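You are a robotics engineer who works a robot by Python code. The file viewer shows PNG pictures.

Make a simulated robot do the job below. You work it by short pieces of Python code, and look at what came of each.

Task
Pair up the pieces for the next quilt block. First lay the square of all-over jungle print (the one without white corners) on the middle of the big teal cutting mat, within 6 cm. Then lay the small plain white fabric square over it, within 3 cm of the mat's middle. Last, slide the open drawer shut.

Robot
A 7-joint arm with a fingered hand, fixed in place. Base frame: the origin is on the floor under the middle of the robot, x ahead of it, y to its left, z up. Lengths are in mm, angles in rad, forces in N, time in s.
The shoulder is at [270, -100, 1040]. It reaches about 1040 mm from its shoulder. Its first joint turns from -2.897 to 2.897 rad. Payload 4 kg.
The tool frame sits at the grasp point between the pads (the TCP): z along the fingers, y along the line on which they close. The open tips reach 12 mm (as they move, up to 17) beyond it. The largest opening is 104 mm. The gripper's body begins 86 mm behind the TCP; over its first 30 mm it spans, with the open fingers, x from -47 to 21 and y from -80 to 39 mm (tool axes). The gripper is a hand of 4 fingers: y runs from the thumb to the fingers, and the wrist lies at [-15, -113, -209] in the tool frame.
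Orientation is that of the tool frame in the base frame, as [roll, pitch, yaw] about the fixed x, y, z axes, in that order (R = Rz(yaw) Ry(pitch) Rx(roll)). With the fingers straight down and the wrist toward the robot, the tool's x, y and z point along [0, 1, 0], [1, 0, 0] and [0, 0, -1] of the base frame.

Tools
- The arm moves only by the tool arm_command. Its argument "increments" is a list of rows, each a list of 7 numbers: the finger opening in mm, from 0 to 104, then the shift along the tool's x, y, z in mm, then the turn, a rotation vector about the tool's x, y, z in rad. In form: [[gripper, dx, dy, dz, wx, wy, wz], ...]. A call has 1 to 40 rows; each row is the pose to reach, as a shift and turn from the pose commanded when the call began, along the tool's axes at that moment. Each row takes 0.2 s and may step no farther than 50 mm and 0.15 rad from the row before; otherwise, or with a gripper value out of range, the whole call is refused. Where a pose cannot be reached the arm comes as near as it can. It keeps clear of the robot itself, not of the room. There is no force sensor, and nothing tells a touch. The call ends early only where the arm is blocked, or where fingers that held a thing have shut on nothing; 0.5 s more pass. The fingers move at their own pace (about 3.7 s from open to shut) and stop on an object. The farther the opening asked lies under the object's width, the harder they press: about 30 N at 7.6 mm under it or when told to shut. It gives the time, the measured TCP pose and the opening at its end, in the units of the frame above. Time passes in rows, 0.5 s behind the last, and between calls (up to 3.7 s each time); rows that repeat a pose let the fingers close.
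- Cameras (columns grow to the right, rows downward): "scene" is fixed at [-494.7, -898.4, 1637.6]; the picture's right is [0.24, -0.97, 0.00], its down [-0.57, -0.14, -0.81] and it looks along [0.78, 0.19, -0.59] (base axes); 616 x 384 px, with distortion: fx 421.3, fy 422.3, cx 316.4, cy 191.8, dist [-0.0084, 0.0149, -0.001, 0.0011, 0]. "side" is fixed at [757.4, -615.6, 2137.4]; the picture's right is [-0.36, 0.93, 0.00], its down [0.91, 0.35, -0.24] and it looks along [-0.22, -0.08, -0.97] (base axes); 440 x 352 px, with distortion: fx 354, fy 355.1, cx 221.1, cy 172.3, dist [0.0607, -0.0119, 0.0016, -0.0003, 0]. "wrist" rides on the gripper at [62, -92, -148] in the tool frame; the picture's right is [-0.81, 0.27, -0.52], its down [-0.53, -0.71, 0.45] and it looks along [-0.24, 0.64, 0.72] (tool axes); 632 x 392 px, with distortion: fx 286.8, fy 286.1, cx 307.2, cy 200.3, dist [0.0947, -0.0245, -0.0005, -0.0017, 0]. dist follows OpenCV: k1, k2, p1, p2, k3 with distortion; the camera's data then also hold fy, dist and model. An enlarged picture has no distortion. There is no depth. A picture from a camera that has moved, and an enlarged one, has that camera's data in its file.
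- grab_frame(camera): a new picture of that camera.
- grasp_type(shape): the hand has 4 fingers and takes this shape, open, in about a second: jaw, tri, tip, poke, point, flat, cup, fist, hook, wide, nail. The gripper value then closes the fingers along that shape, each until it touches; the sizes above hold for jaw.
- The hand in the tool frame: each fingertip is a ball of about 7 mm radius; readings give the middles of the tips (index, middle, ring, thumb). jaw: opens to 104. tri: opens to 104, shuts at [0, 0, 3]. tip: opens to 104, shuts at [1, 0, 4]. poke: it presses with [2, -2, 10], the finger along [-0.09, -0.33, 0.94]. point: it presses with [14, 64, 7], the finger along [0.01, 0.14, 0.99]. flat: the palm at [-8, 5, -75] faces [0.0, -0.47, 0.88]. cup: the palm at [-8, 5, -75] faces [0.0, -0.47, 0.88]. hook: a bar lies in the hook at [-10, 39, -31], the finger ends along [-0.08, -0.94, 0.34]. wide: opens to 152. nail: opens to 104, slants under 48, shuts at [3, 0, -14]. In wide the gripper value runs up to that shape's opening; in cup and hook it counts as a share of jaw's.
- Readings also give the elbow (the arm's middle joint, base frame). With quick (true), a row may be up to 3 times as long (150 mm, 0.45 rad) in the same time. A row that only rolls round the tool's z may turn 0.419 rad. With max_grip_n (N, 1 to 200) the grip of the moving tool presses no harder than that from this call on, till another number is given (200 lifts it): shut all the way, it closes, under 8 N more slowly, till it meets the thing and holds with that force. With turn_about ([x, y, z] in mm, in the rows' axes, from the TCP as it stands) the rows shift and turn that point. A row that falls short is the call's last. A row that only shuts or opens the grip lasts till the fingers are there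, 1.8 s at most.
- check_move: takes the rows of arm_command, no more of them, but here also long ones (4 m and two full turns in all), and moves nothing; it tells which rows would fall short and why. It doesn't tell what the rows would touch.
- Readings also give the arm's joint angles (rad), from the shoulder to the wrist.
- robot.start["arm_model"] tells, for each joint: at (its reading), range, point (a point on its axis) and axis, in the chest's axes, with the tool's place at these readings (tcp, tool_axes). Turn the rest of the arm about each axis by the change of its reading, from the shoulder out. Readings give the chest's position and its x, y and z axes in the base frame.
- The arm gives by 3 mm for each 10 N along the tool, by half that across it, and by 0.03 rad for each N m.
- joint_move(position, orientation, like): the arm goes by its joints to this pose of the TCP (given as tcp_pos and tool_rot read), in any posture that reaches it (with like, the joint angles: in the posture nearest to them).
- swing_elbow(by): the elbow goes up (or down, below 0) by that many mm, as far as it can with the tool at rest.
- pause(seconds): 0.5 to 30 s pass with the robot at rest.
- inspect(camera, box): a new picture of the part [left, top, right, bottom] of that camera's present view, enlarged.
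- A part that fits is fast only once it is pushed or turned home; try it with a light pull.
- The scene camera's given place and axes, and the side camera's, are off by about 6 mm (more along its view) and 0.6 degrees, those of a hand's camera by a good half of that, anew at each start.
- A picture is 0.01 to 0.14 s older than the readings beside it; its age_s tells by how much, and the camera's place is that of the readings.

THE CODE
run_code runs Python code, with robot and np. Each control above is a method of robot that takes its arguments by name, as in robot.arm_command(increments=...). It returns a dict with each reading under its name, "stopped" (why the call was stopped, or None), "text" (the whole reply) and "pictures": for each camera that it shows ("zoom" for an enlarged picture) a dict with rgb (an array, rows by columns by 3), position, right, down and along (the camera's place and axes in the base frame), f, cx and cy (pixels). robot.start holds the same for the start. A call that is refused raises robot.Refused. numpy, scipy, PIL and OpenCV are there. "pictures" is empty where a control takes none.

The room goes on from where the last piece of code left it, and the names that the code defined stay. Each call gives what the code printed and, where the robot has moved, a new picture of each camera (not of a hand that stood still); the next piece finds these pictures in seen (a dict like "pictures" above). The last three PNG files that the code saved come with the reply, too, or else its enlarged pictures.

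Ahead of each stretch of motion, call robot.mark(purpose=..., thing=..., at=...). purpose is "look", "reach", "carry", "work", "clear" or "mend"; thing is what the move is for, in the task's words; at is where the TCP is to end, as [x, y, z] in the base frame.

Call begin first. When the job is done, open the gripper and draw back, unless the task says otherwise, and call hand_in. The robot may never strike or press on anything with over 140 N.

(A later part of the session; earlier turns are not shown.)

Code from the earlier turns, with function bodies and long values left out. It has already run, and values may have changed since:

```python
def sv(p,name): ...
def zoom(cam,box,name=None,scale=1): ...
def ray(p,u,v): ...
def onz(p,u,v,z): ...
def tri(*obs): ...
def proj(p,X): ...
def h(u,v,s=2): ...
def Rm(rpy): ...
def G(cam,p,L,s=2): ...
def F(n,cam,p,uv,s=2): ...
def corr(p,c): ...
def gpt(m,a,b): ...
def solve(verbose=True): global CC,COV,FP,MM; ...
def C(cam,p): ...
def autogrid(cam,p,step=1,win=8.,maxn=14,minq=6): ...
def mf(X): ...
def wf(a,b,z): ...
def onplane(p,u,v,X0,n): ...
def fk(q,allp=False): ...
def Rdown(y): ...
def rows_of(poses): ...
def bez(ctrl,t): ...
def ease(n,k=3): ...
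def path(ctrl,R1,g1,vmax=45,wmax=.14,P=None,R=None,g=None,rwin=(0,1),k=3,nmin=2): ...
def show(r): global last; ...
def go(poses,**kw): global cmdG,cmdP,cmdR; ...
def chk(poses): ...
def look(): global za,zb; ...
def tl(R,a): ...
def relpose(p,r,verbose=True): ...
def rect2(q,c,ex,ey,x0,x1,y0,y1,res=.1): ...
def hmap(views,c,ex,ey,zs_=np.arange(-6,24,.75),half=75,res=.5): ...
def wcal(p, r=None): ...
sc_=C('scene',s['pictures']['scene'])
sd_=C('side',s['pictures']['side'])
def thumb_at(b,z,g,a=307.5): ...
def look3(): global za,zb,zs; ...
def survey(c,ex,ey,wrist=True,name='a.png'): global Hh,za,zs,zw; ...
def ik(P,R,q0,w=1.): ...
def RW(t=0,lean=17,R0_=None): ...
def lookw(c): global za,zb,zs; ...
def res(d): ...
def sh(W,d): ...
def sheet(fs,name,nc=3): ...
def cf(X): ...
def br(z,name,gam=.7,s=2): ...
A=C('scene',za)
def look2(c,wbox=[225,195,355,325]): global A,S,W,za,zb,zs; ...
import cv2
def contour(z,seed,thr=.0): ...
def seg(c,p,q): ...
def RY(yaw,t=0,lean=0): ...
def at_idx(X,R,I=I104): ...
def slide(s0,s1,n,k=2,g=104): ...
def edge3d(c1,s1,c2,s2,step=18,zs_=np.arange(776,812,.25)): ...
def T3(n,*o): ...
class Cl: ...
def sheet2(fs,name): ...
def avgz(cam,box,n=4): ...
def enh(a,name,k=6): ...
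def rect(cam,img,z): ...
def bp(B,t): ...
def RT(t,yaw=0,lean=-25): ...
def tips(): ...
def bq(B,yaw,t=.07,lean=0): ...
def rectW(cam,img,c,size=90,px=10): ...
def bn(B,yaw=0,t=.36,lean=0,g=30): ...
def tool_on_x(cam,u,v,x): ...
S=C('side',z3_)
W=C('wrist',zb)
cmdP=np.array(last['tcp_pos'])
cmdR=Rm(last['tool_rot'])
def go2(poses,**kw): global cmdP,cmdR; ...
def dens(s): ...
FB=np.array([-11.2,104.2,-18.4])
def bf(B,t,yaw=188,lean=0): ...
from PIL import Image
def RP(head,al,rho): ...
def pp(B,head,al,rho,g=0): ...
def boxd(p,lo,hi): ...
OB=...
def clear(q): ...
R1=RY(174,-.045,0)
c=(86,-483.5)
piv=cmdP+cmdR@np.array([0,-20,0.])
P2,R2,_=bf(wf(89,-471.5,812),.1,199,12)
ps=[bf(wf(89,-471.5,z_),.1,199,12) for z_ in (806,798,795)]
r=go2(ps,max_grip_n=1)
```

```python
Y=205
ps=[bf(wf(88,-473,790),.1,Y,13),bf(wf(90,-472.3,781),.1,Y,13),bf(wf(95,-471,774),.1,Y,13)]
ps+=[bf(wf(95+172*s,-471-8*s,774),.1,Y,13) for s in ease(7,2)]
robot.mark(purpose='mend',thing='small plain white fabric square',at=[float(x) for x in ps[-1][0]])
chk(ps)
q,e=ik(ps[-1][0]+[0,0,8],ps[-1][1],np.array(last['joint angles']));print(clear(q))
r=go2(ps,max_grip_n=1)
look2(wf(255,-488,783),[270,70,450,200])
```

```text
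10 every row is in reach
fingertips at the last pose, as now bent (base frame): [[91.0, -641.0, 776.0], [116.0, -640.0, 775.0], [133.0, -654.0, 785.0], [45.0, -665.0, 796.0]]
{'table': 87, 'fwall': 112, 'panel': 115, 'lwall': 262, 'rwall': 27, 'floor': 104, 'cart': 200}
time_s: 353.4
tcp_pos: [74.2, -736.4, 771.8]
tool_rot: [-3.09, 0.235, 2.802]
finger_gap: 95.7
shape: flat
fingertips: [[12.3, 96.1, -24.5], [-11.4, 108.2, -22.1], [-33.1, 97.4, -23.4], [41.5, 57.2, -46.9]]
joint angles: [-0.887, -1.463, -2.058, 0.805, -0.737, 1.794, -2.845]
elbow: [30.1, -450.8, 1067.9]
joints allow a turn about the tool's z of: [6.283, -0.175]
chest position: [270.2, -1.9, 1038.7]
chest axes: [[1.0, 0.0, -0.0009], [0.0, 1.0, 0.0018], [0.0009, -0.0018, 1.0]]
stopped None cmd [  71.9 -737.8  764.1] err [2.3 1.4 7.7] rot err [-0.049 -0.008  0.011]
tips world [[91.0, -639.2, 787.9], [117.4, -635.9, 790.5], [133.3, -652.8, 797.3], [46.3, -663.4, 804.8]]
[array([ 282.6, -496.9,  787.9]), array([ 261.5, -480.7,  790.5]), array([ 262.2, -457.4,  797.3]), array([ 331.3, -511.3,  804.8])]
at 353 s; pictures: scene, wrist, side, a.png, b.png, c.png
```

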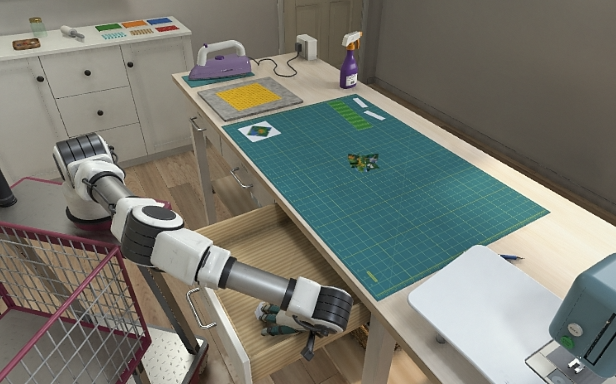

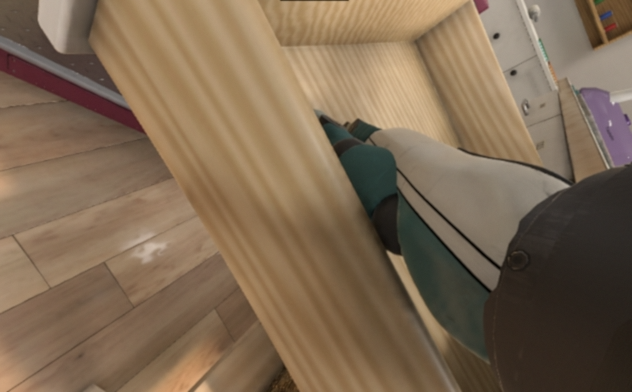

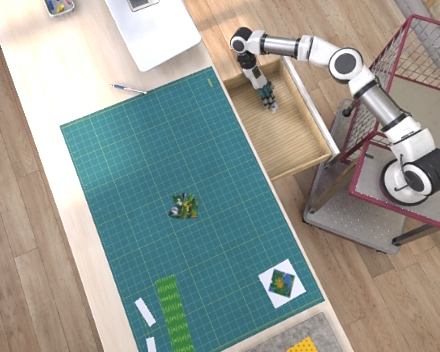

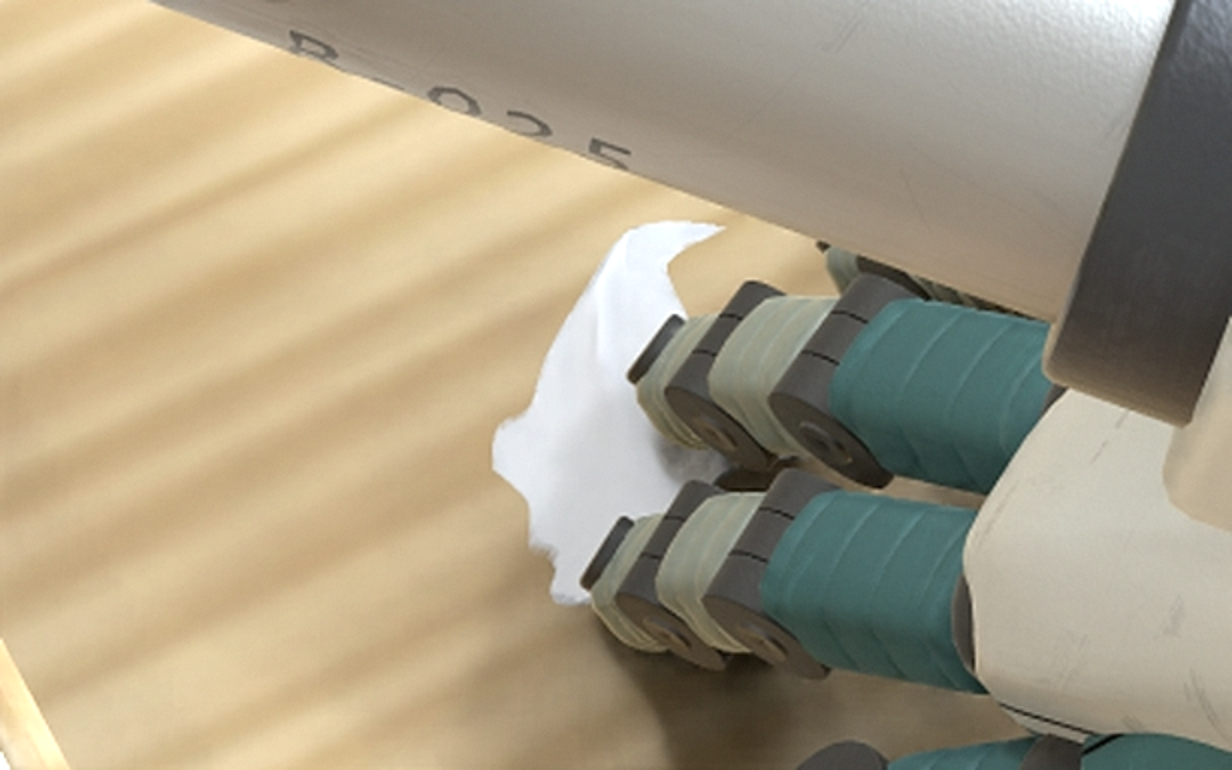

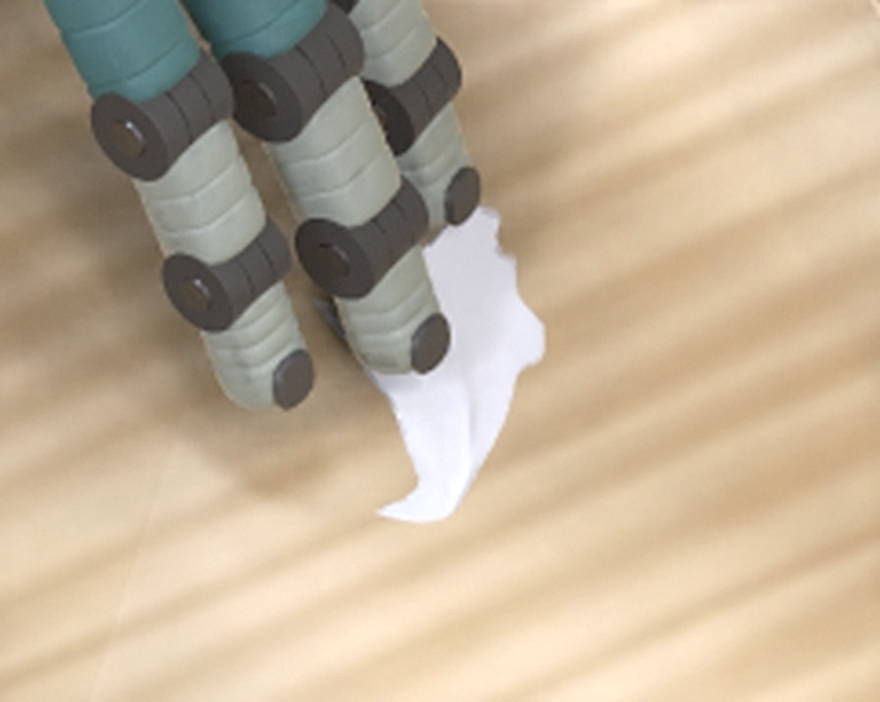

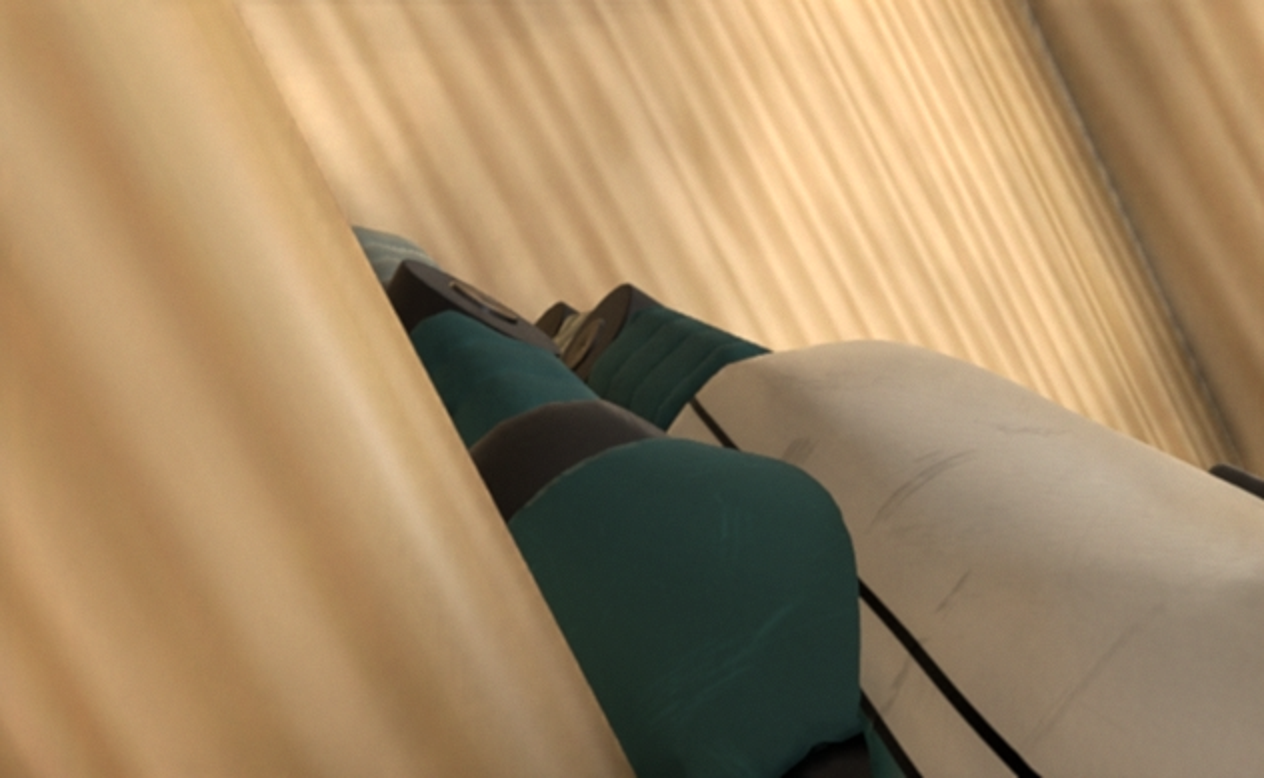

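```python
ps=[bf(wf(a_,-479,z_),.1,Y,13) for a_,z_ in ((257,775),(108,775),(30,775),(30,775))]
robot.mark(purpose='mend',thing='small plain white fabric square',at=[float(x) for x in ps[-1][0]])
r=go2(ps,max_grip_n=1,quick=True)
look2(wf(25,-488,783),[270,70,450,200])
```

```text
time_s: 354.8
tcp_pos: [161.9, -645.2, 784.0]
tool_rot: [-3.126, 0.221, 2.828]
finger_gap: 0.4
shape: flat
fingertips: [[13.3, 94.5, -22.9], [-9.5, 99.6, -12.5], [-33.0, 97.4, -24.6], [41.5, 57.2, -46.9]]
joint angles: [-0.723, -1.332, -2.016, 1.401, -0.679, 1.566, -2.578]
elbow: [-17.6, -401.0, 1124.4]
joints allow a turn about the tool's z of: [6.283, -0.873]
chest position: [270.4, -1.9, 1038.7]
chest axes: [[1.0, 0.0007, -0.0009], [-0.0007, 1.0, 0.0023], [0.0009, -0.0023, 1.0]]
stopped in row 3: the arm was blocked; the commanded pose is now the measured one
stopped stopped in row 3: the arm was blocked; the commanded pose is now the measured one cmd [ 240.  -570.8  765.1] err [-78.1 -74.4  18.9] rot err [-0.09   0.004 -0.015]
tips world [[174.3, -549.5, 802.0], [199.2, -552.4, 796.8], [217.9, -560.6, 813.8], [131.7, -574.5, 819.8]]
[array([ 160.3, -501.8,  802. ]), array([ 144.7, -482.2,  796.8]), array([ 137.2, -463.3,  813.8]), array([ 208.2, -514.2,  819.8])]
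at 355 s; pictures: scene, wrist, side, a.png, b.png, c.png
```

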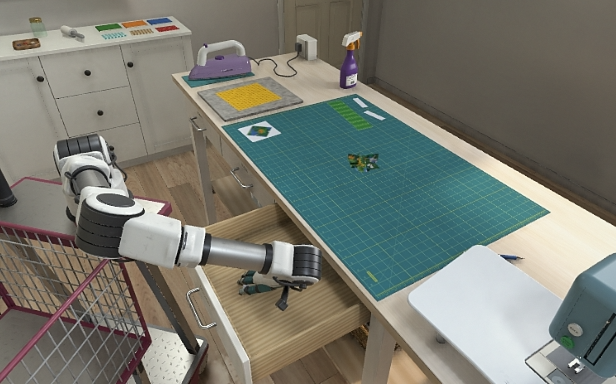

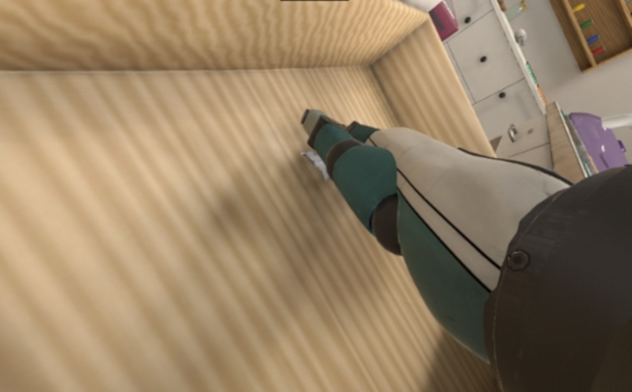

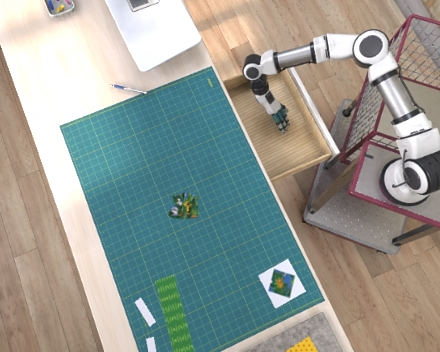

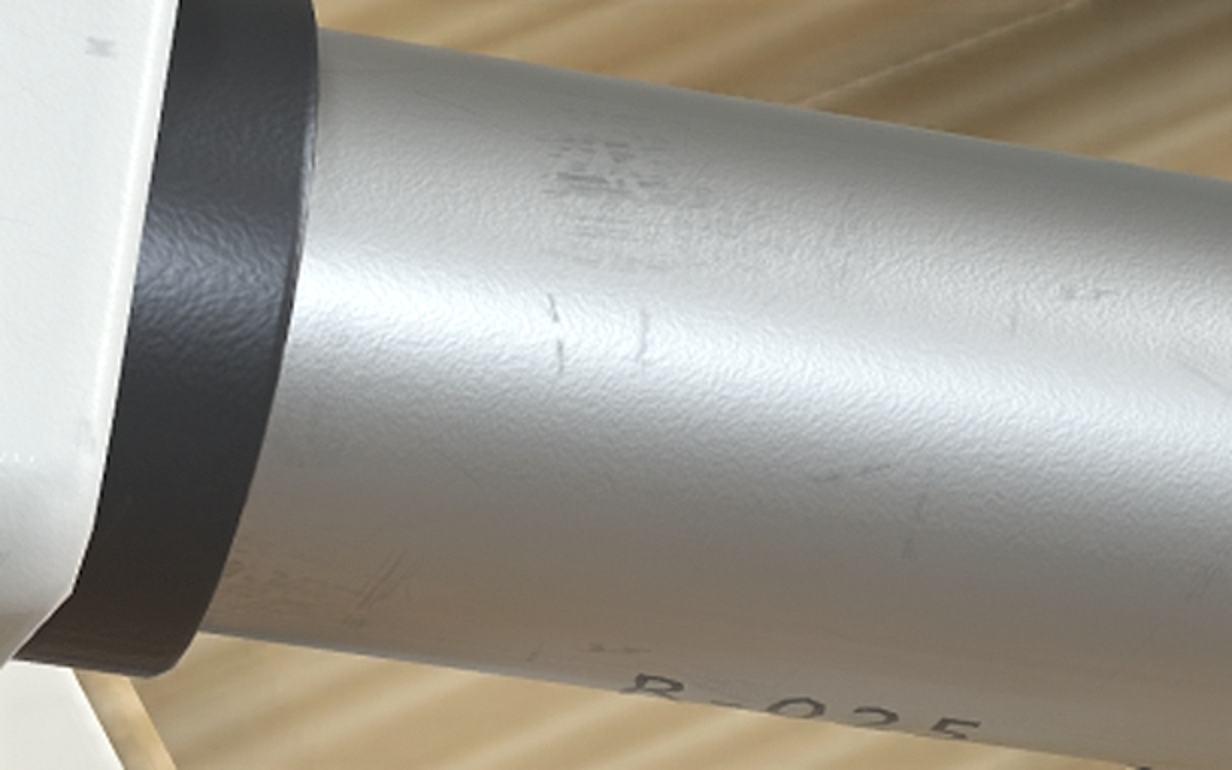

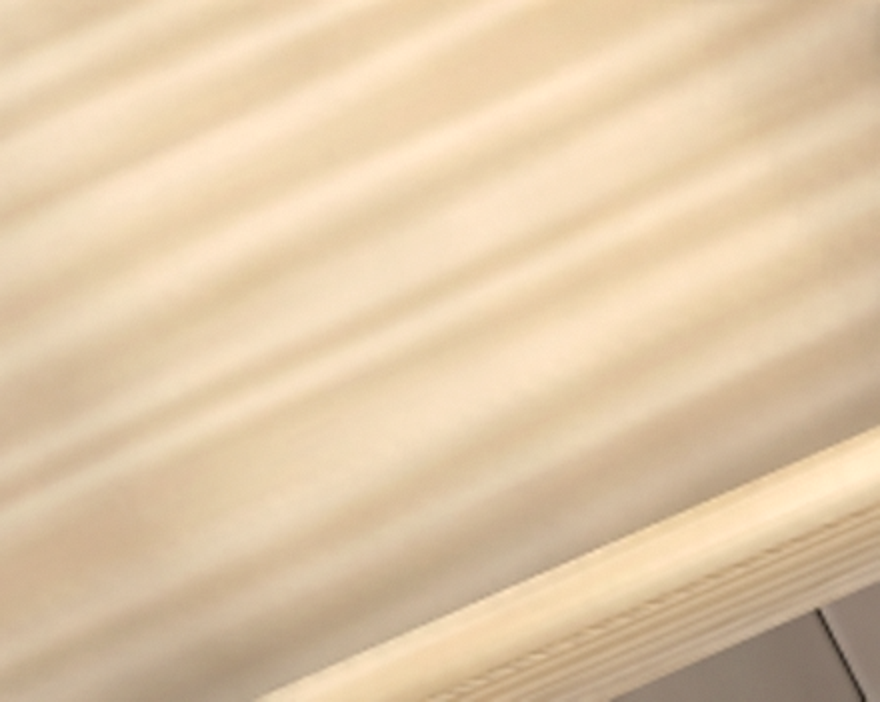

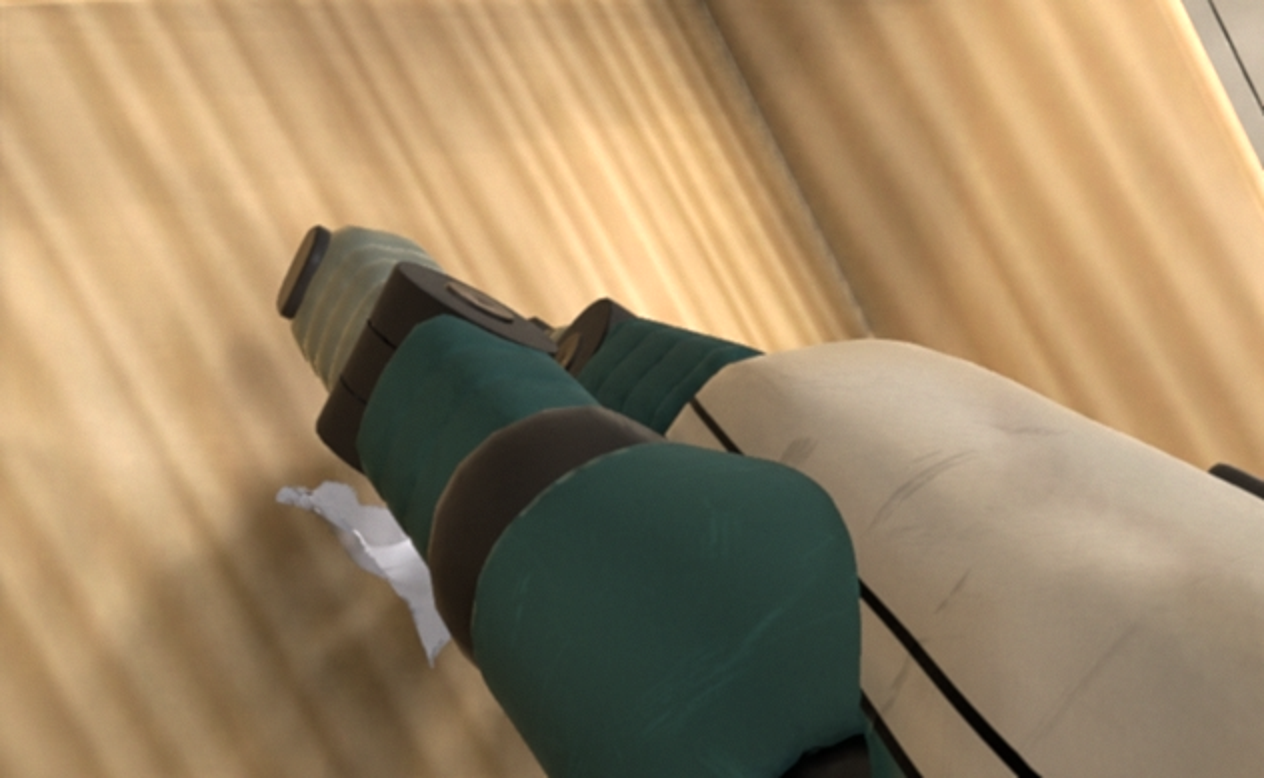

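```python
for p in [(280,495),(432,665),(400,560)]: print(p,mf(onz(W,*h(*p),782)))
R2=RY(110,0,0);P2=wf(255,-470,835)
robot.mark(purpose='mend',thing='small plain white fabric square',at=[float(x) for x in P2])
ps=path([cmdP+[0,0,45],P2],R2,104,rwin=(.15,1))
print([mf(p+R@FB) for p,R,g in ps[::3]])
r=go2(ps,max_grip_n=6)
r=robot.grasp_type(shape='tip');cmdG=104;show(r)
look2(wf(212,-490,783),[170,200,320,330])
```

```text
(280, 495) [ 186.8 -505.   782. ]
(432, 665) [ 175.4 -476.5  782. ]
(400, 560) [ 170.7 -490.9  782. ]
[array([ 140.3, -484. ,  804.1]), array([ 138. , -477.1,  816.2]), array([ 135.3, -436. ,  833.1]), array([ 152.5, -399.7,  846.1]), array([ 187.5, -375.7,  853.1]), array([ 225.1, -368.3,  853.6])]
time_s: 358.7
tcp_pos: [127.7, -640.4, 835.7]
tool_rot: [-3.138, 0.018, 1.118]
finger_gap: 0.4
shape: flat
fingertips: [[12.0, 95.9, -24.6], [-9.7, 105.6, -20.1], [-33.0, 97.4, -24.6], [41.5, 57.2, -46.9]]
joint angles: [-0.433, -1.009, -2.145, 1.813, -0.253, 0.616, -1.374]
elbow: [-54.3, -286.6, 1249.5]
joints allow a turn about the tool's z of: [6.283, -2.618]
chest position: [270.1, -2.2, 1038.7]
chest axes: [[1.0, 0.0, -0.0008], [0.0, 1.0, 0.002], [0.0008, -0.002, 1.0]]
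stopped None cmd [ 129.6 -638.9  835. ] err [-1.9 -1.5  0.7] rot err [ 0.004 -0.018  0.013]
tips world [[219.5, -671.2, 859.7], [218.6, -695.0, 855.6], [201.1, -712.3, 860.5], [197.8, -627.4, 881.6]]
[array([ 214.1, -383.7,  859.7]), array([ 231.4, -367.4,  855.6]), array([ 256. , -367.5,  860.5]), array([ 198.5, -430. ,  881.6])]
time_s: 359.6
tcp_pos: [127.8, -640.5, 835.6]
tool_rot: [-3.138, 0.018, 1.12]
finger_gap: 92.0
shape: tip
fingertips: [[0.4, 57.1, 2.0], [-9.2, -3.4, -45.2], [-25.4, -6.9, -51.1], [7.5, -52.5, 3.9]]
joint angles: [-0.433, -1.009, -2.145, 1.813, -0.253, 0.616, -1.375]
elbow: [-54.3, -286.6, 1248.3]
chest position: [270.1, -2.1, 1038.7]
chest axes: [[1.0, 0.0, -0.0008], [0.0, 1.0, 0.002], [0.0008, -0.002, 1.0]]
stopped None cmd [ 129.6 -638.9  835. ] err [-1.8 -1.6  0.6] rot err [ 0.004 -0.018  0.011]
tips world [[179.3, -665.0, 833.4], [121.2, -646.6, 881.0], [111.1, -659.6, 887.2], [83.8, -610.9, 831.8]]
at 362 s; pictures: scene, wrist, side, a.png, b.png, c.png
```

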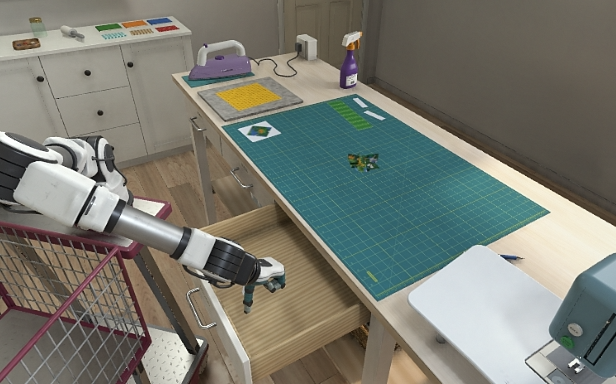

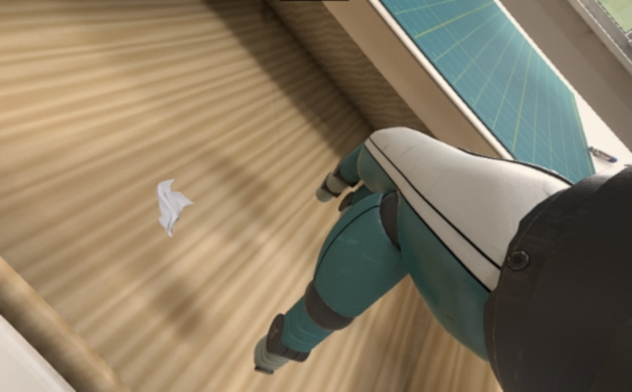

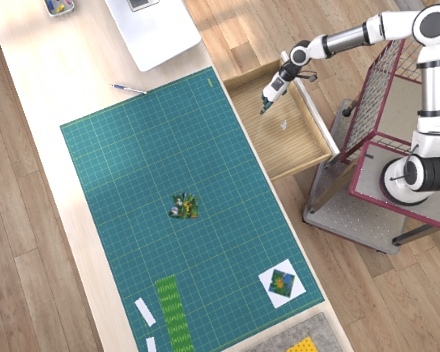

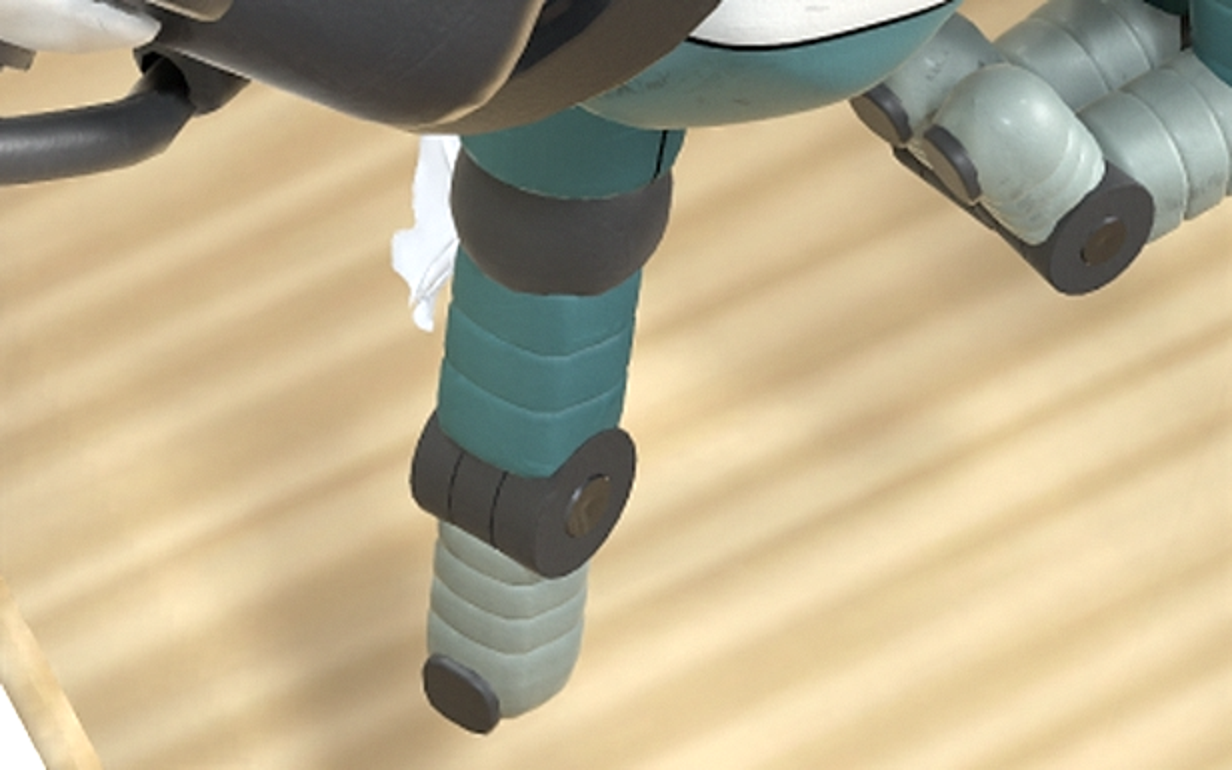

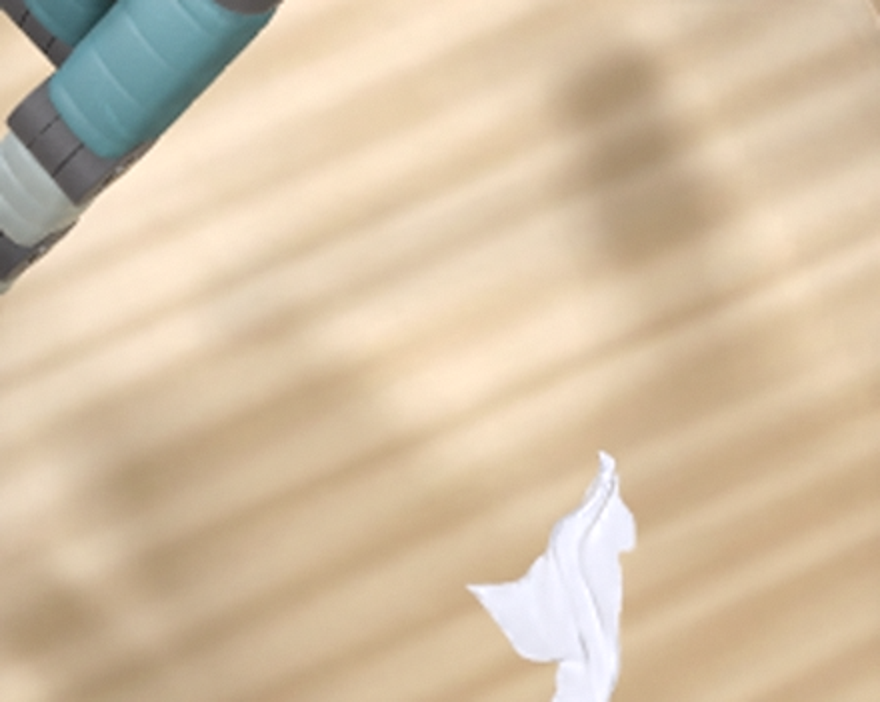

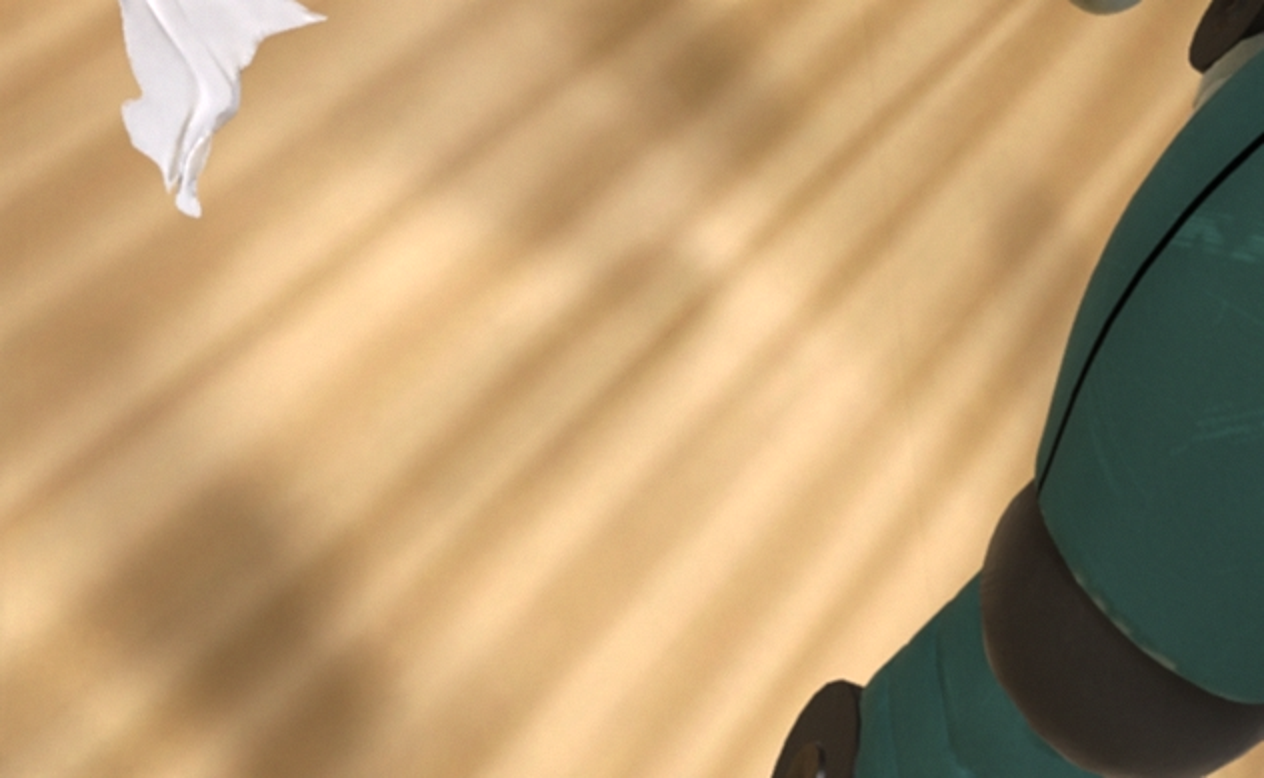

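```python
c=wf(165,-488,783);u2,v2=proj(sd_,c)[0]
zS,aS=avgz('side',[u2-10,v2-8,u2+10,v2+8],6);enh(aS,'b.png',4);S2=C('side',zS)
zW,aW=avgz('wrist',[140,172,210,242],6);enh(aW,'c.png',3);W2=C('wrist',zW);br(dict(rgb=aW),'a.png',1.5)
```

```text
at 369 s; pictures: b.png, c.png, a.png
```

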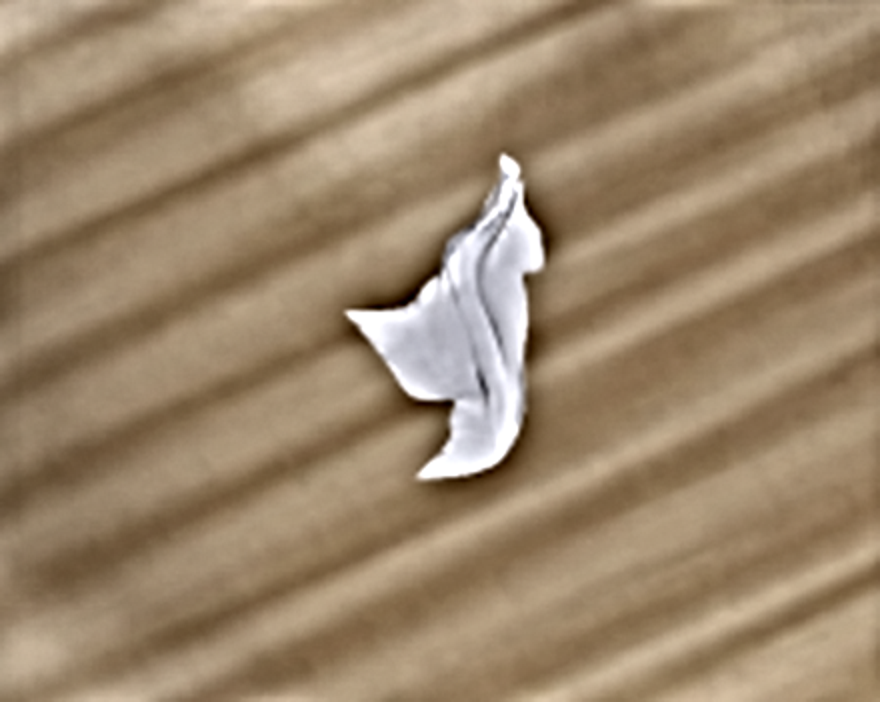

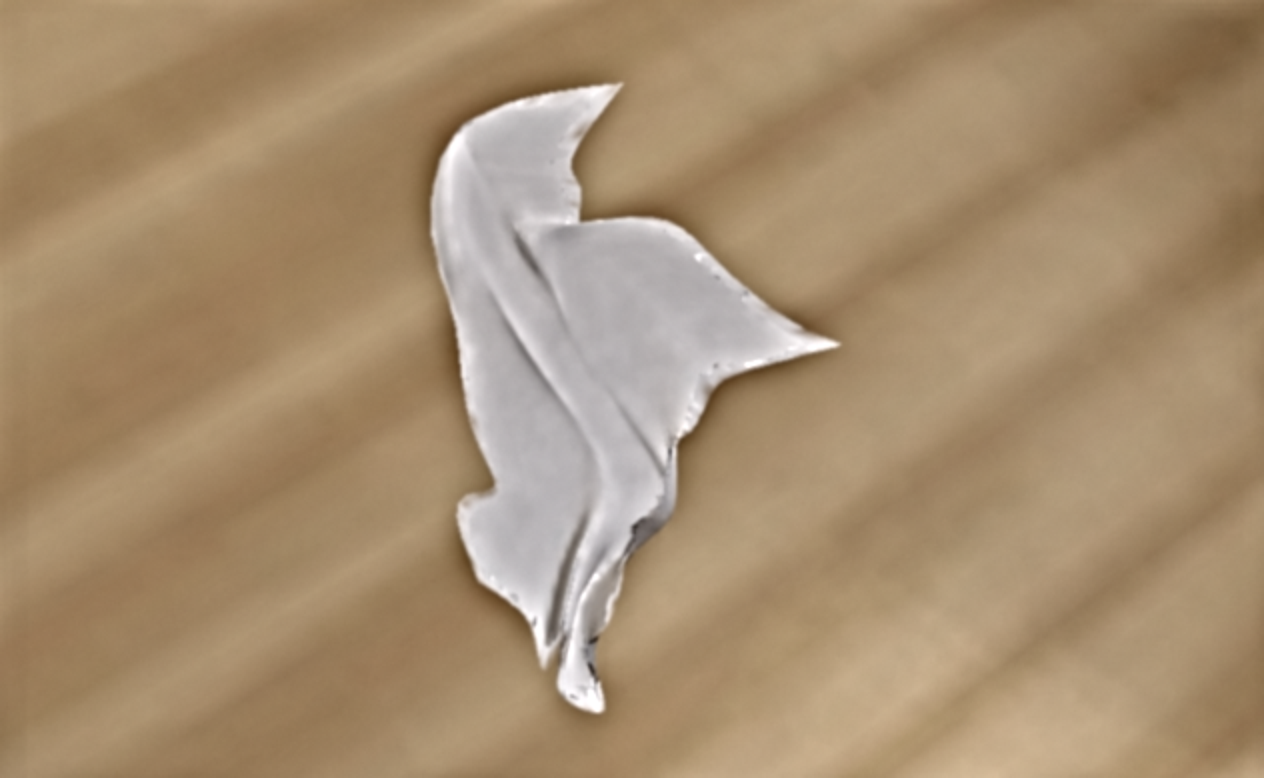

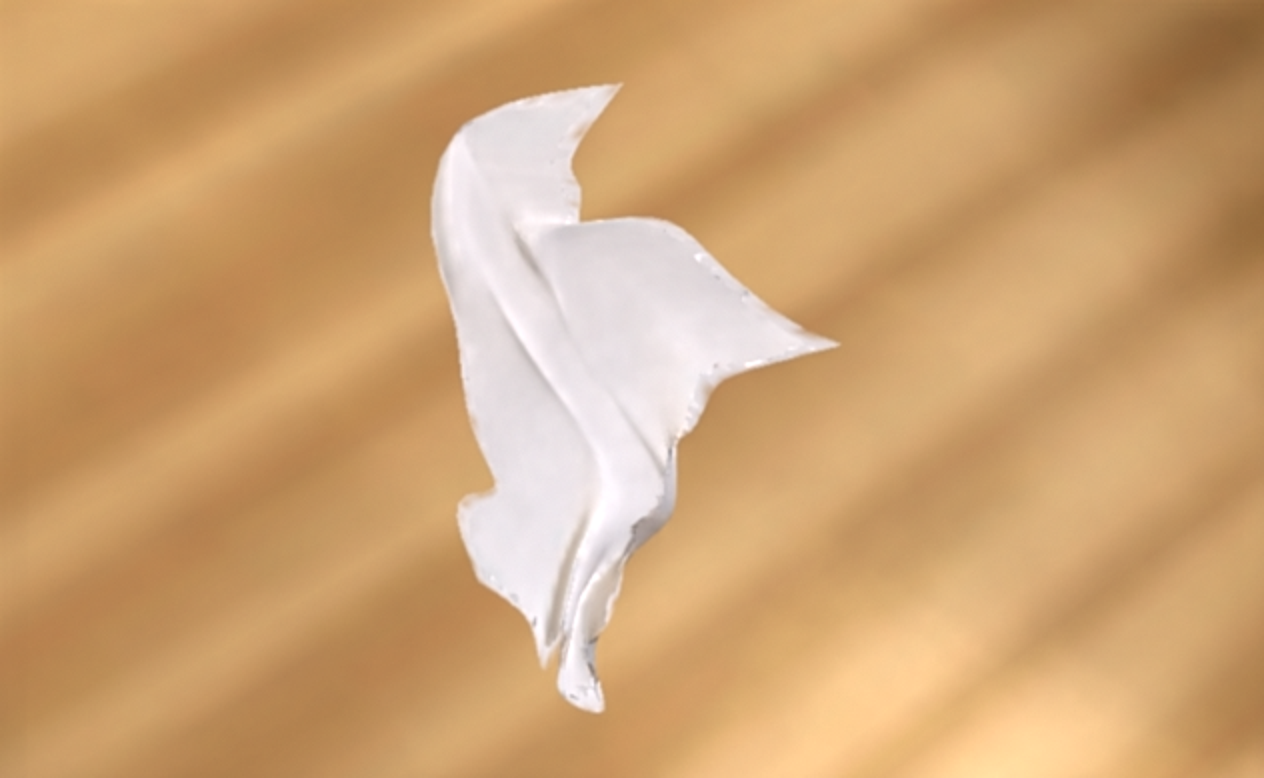

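```python
for n,w_,s_ in [('hook',(623,84),(416,476)),('spike',(840,345),(345,313)),('tip',(603,712),(502,154)),('lobe',(458,505),(544,263)),('notch',(580,222),(455,401)),('notch2',(496,490),(524,274)),('bend',(597,470),(478,280)),('dark',(636,525),(462,238)),('d2',(530,255),(484,385)),('d3',(668,470),(446,272))]:
    T3(n,(W2,*w_),(S2,*s_))
print(mf(W2['position']),mf(S2['position']))
def ortho(cam,a,z,c=(165,-488),n=620,s=.1):
    g=(np.arange(n)-n/2)*s;aa,bb=np.meshgrid(c[0]+g,c[1]-g)
    X=wf(0,0,z)+aa.reshape(-1,1)*(wf(1,0,z)-wf(0,0,z))+bb.reshape(-1,1)*(wf(0,1,z)-wf(0,0,z))
    uv=proj(cam,X).reshape(n,n,2).astype(np.float32)
    o=cv2.remap(a.astype(np.float32),uv[...,0],uv[...,1],cv2.INTER_CUBIC);gr=o.mean(2);hp=gr-cv2.GaussianBlur(gr,(0,0),14)
    o=np.clip(o/np.percentile(o,99)*200+hp[...,None]*3,0,255).astype(np.uint8)
    for k in range(-30,31,10):
        p=int(n/2+k/s);o[p,::6]=(255,0,0);o[::6,p]=(255,0,0)
    return o
Image.fromarray(np.hstack([ortho(W2,aW,782),ortho(S2,aS,782)])).save('a.png')
```

```text
hook [ 154.9 -474.4  782.8] [1.2, 1.2]
spike [ 178.4 -475.7  783.6] [1.2, 1.2]
tip [ 189.8 -503.9  783.1] [1.2, 1.2]
lobe [ 174.1 -502.1  783.4] [1.2, 1.2]
notch [ 162.  -483.4  783. ] [1.2, 1.2]
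notch2 [ 174.2 -499.3  782.4] [1.3, 1.3]
bend [ 176.2 -493.6  782. ] [1.5, 1.5]
dark [ 181.4 -494.2  783.1] [0.9, 0.9]
d2 [ 162.4 -487.7  783.3] [1.2, 1.2]
d3 [ 178.8 -490.2  782.3] [1.5, 1.5]
[ 228.  -580.5  989. ] [-207.4  -43.7 2134.3]
at 369 s; pictures: a.png
```

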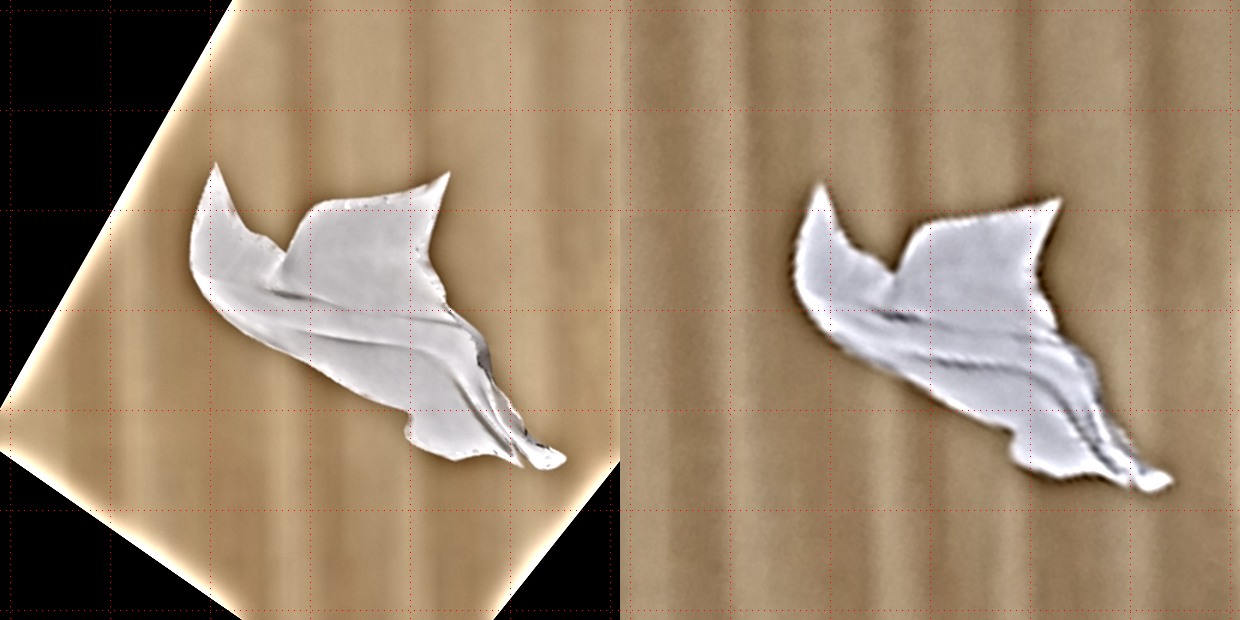

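```python
P2,R2,_=bq(wf(157,-484.5,795),8,.08)
robot.mark(purpose='mend',thing='small plain white fabric square',at=[float(x) for x in P2])
ps=path([wf(190,-450,840),P2+[0,0,35],P2],R2,104,rwin=(0,.85))
HP=np.array([[0,-68,2],[0,66,2],[-47,27,-63],[-47,-5,-80],[-47,-29,-93],[-47,-52,-105],[24,-55,-60],[-40,40,-30],[-35,0,-25],[62,-92,-130],[-15,-85,-110],[21,39,-86]])
def hclear(ps): return {k:round(min(boxd(mf(P+R@p),*b) for P,R,g in ps for p in HP)) for k,b in OB.items()}
print(len(ps),hclear(ps))
r=go2(ps,max_grip_n=1)
look2(wf(168,-488,783),[260,140,380,260])
```

```text
18 {'table': 100, 'fwall': 33, 'panel': 38, 'lwall': 43, 'rwall': 119, 'floor': 13}
time_s: 374.0
tcp_pos: [222.9, -514.6, 802.0]
tool_rot: [-3.08, -0.003, -0.655]
finger_gap: 89.8
shape: tip
fingertips: [[0.4, 57.1, 2.0], [-9.2, -4.3, -46.4], [-24.7, -6.5, -55.6], [0.6, -58.6, 0.9]]
joint angles: [-0.789, -0.754, -2.243, 2.519, 1.058, -0.956, -0.635]
elbow: [74.8, -339.9, 1329.6]
joints allow a turn about the tool's z of: [5.236, -4.887]
chest position: [270.4, -2.0, 1038.6]
chest axes: [[1.0, 0.0, -0.001], [0.0, 1.0, 0.0019], [0.001, -0.0019, 1.0]]
stopped None cmd [ 223.1 -513.8  802.1] err [-0.2 -0.8 -0.1] rot err [-0.018  0.003  0.006]
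tips world [[188.6, -560.0, 796.5], [216.4, -507.8, 848.5], [205.0, -497.0, 857.8], [259.0, -468.5, 804.7]]
[array([ 157.5, -484.4,  796.5]), array([ 101. , -501.8,  848.5]), array([ 101.5, -517.4,  857.8]), array([  43.1, -499.5,  804.7])]
at 377 s; pictures: scene, wrist, side, a.png, b.png, c.png
```

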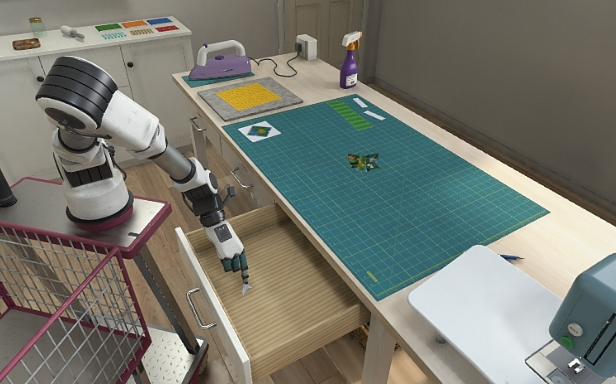

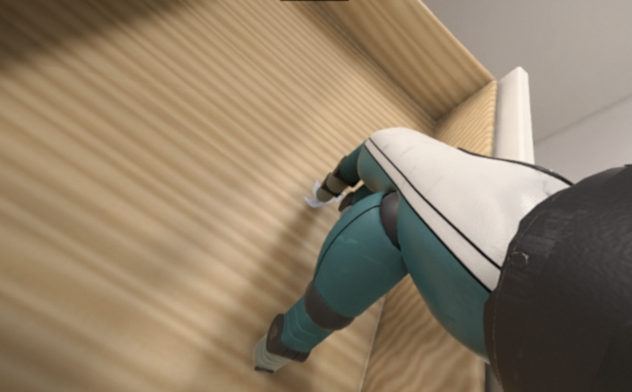

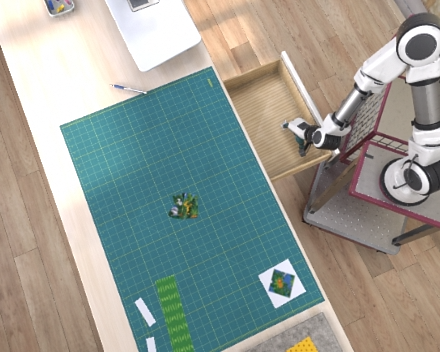

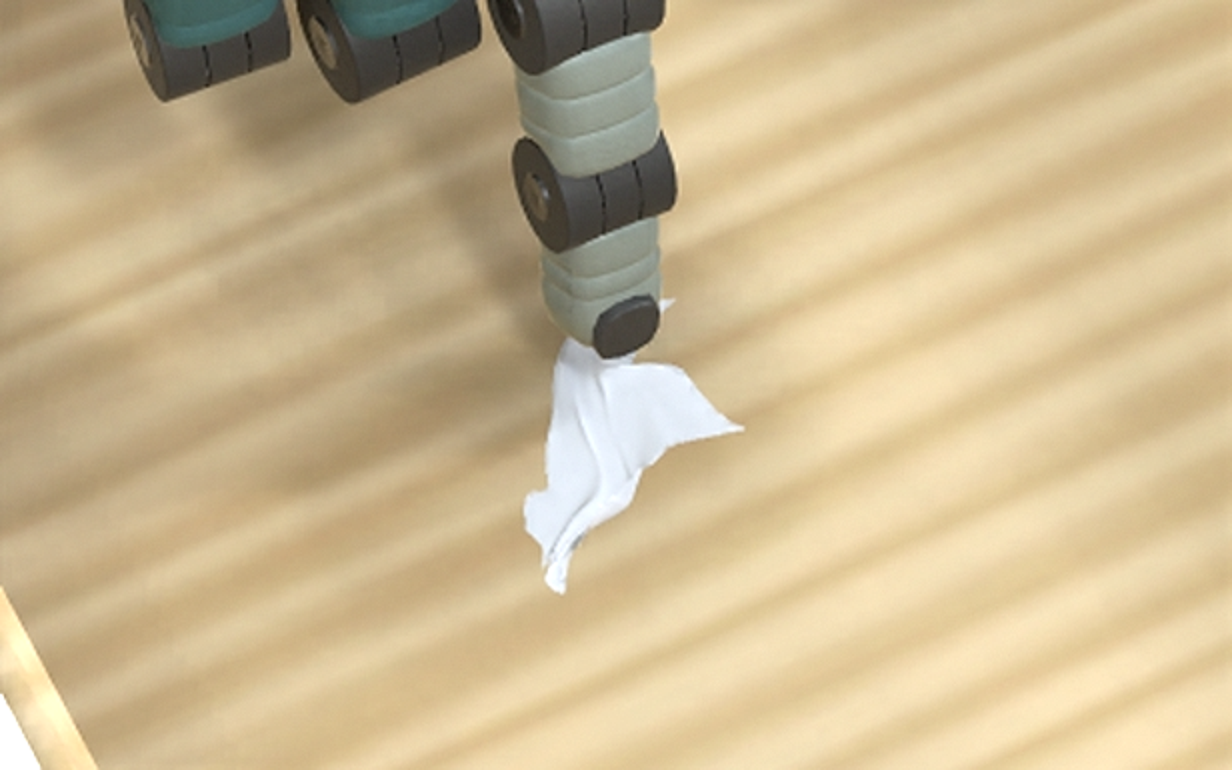

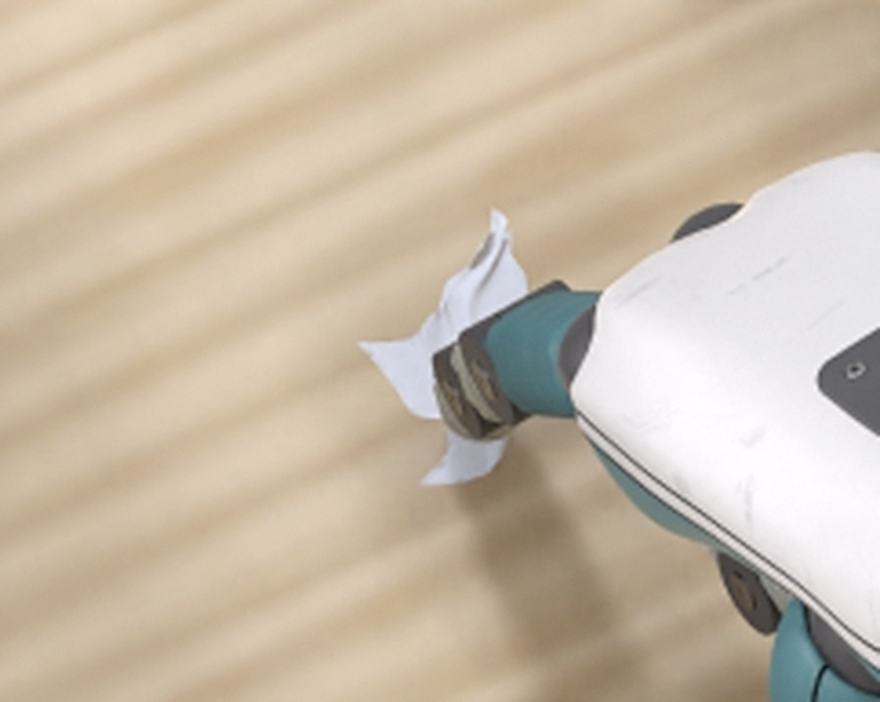

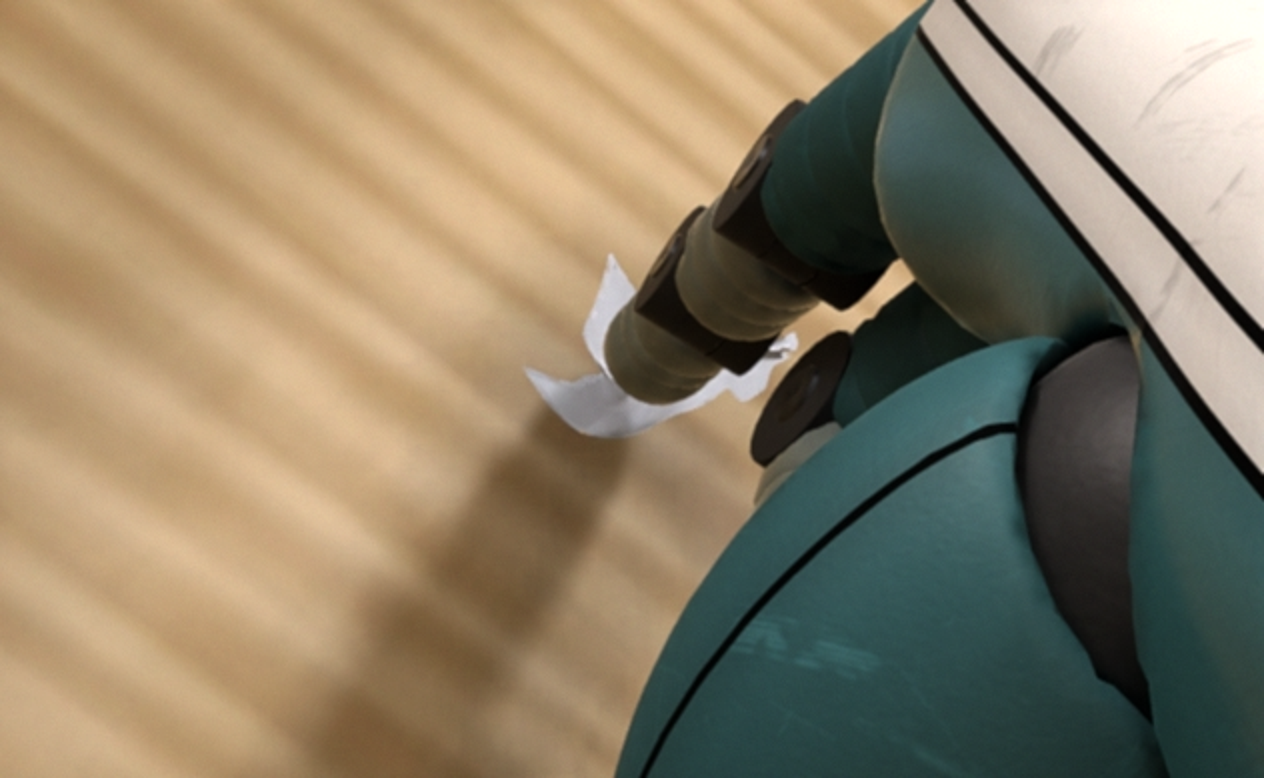

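```python
T3('tip',(A,563,593),(S,493,209));T3('spike',(A,745,429),(S,358,343));T3('lobe',(A,527,495),(S,527,285))
c=wf(176,-492,783);u,v=proj(sc_,c)[0];u2,v2=proj(sd_,c)[0]
zA,aA=avgz('scene',[u-10,v-6,u+10,v+7],5);enh(aA,'a.png',3);A2=C('scene',zA)
zS,aS=avgz('side',[u2-8,v2-6,u2+8,v2+7],5);enh(aS,'b.png',3);S2=C('side',zS)
Image.fromarray(np.hstack([ortho(A2,aA,782,(175,-492),620,.07),ortho(S2,aS,782,(175,-492),620,.07)]) if False else np.hstack([ortho(A2,aA,782,(175,-492)),ortho(S2,aS,782,(175,-492))])).save('c.png')
```

```text
tip [ 189.1 -504.8  782.2] [0.1, 0.1]
spike [ 177.8 -476.6  782.9] [0.0, 0.0]
lobe [ 175.4 -503.2  784.6] [0.1, 0.1]
at 383 s; pictures: a.png, b.png, c.png
```

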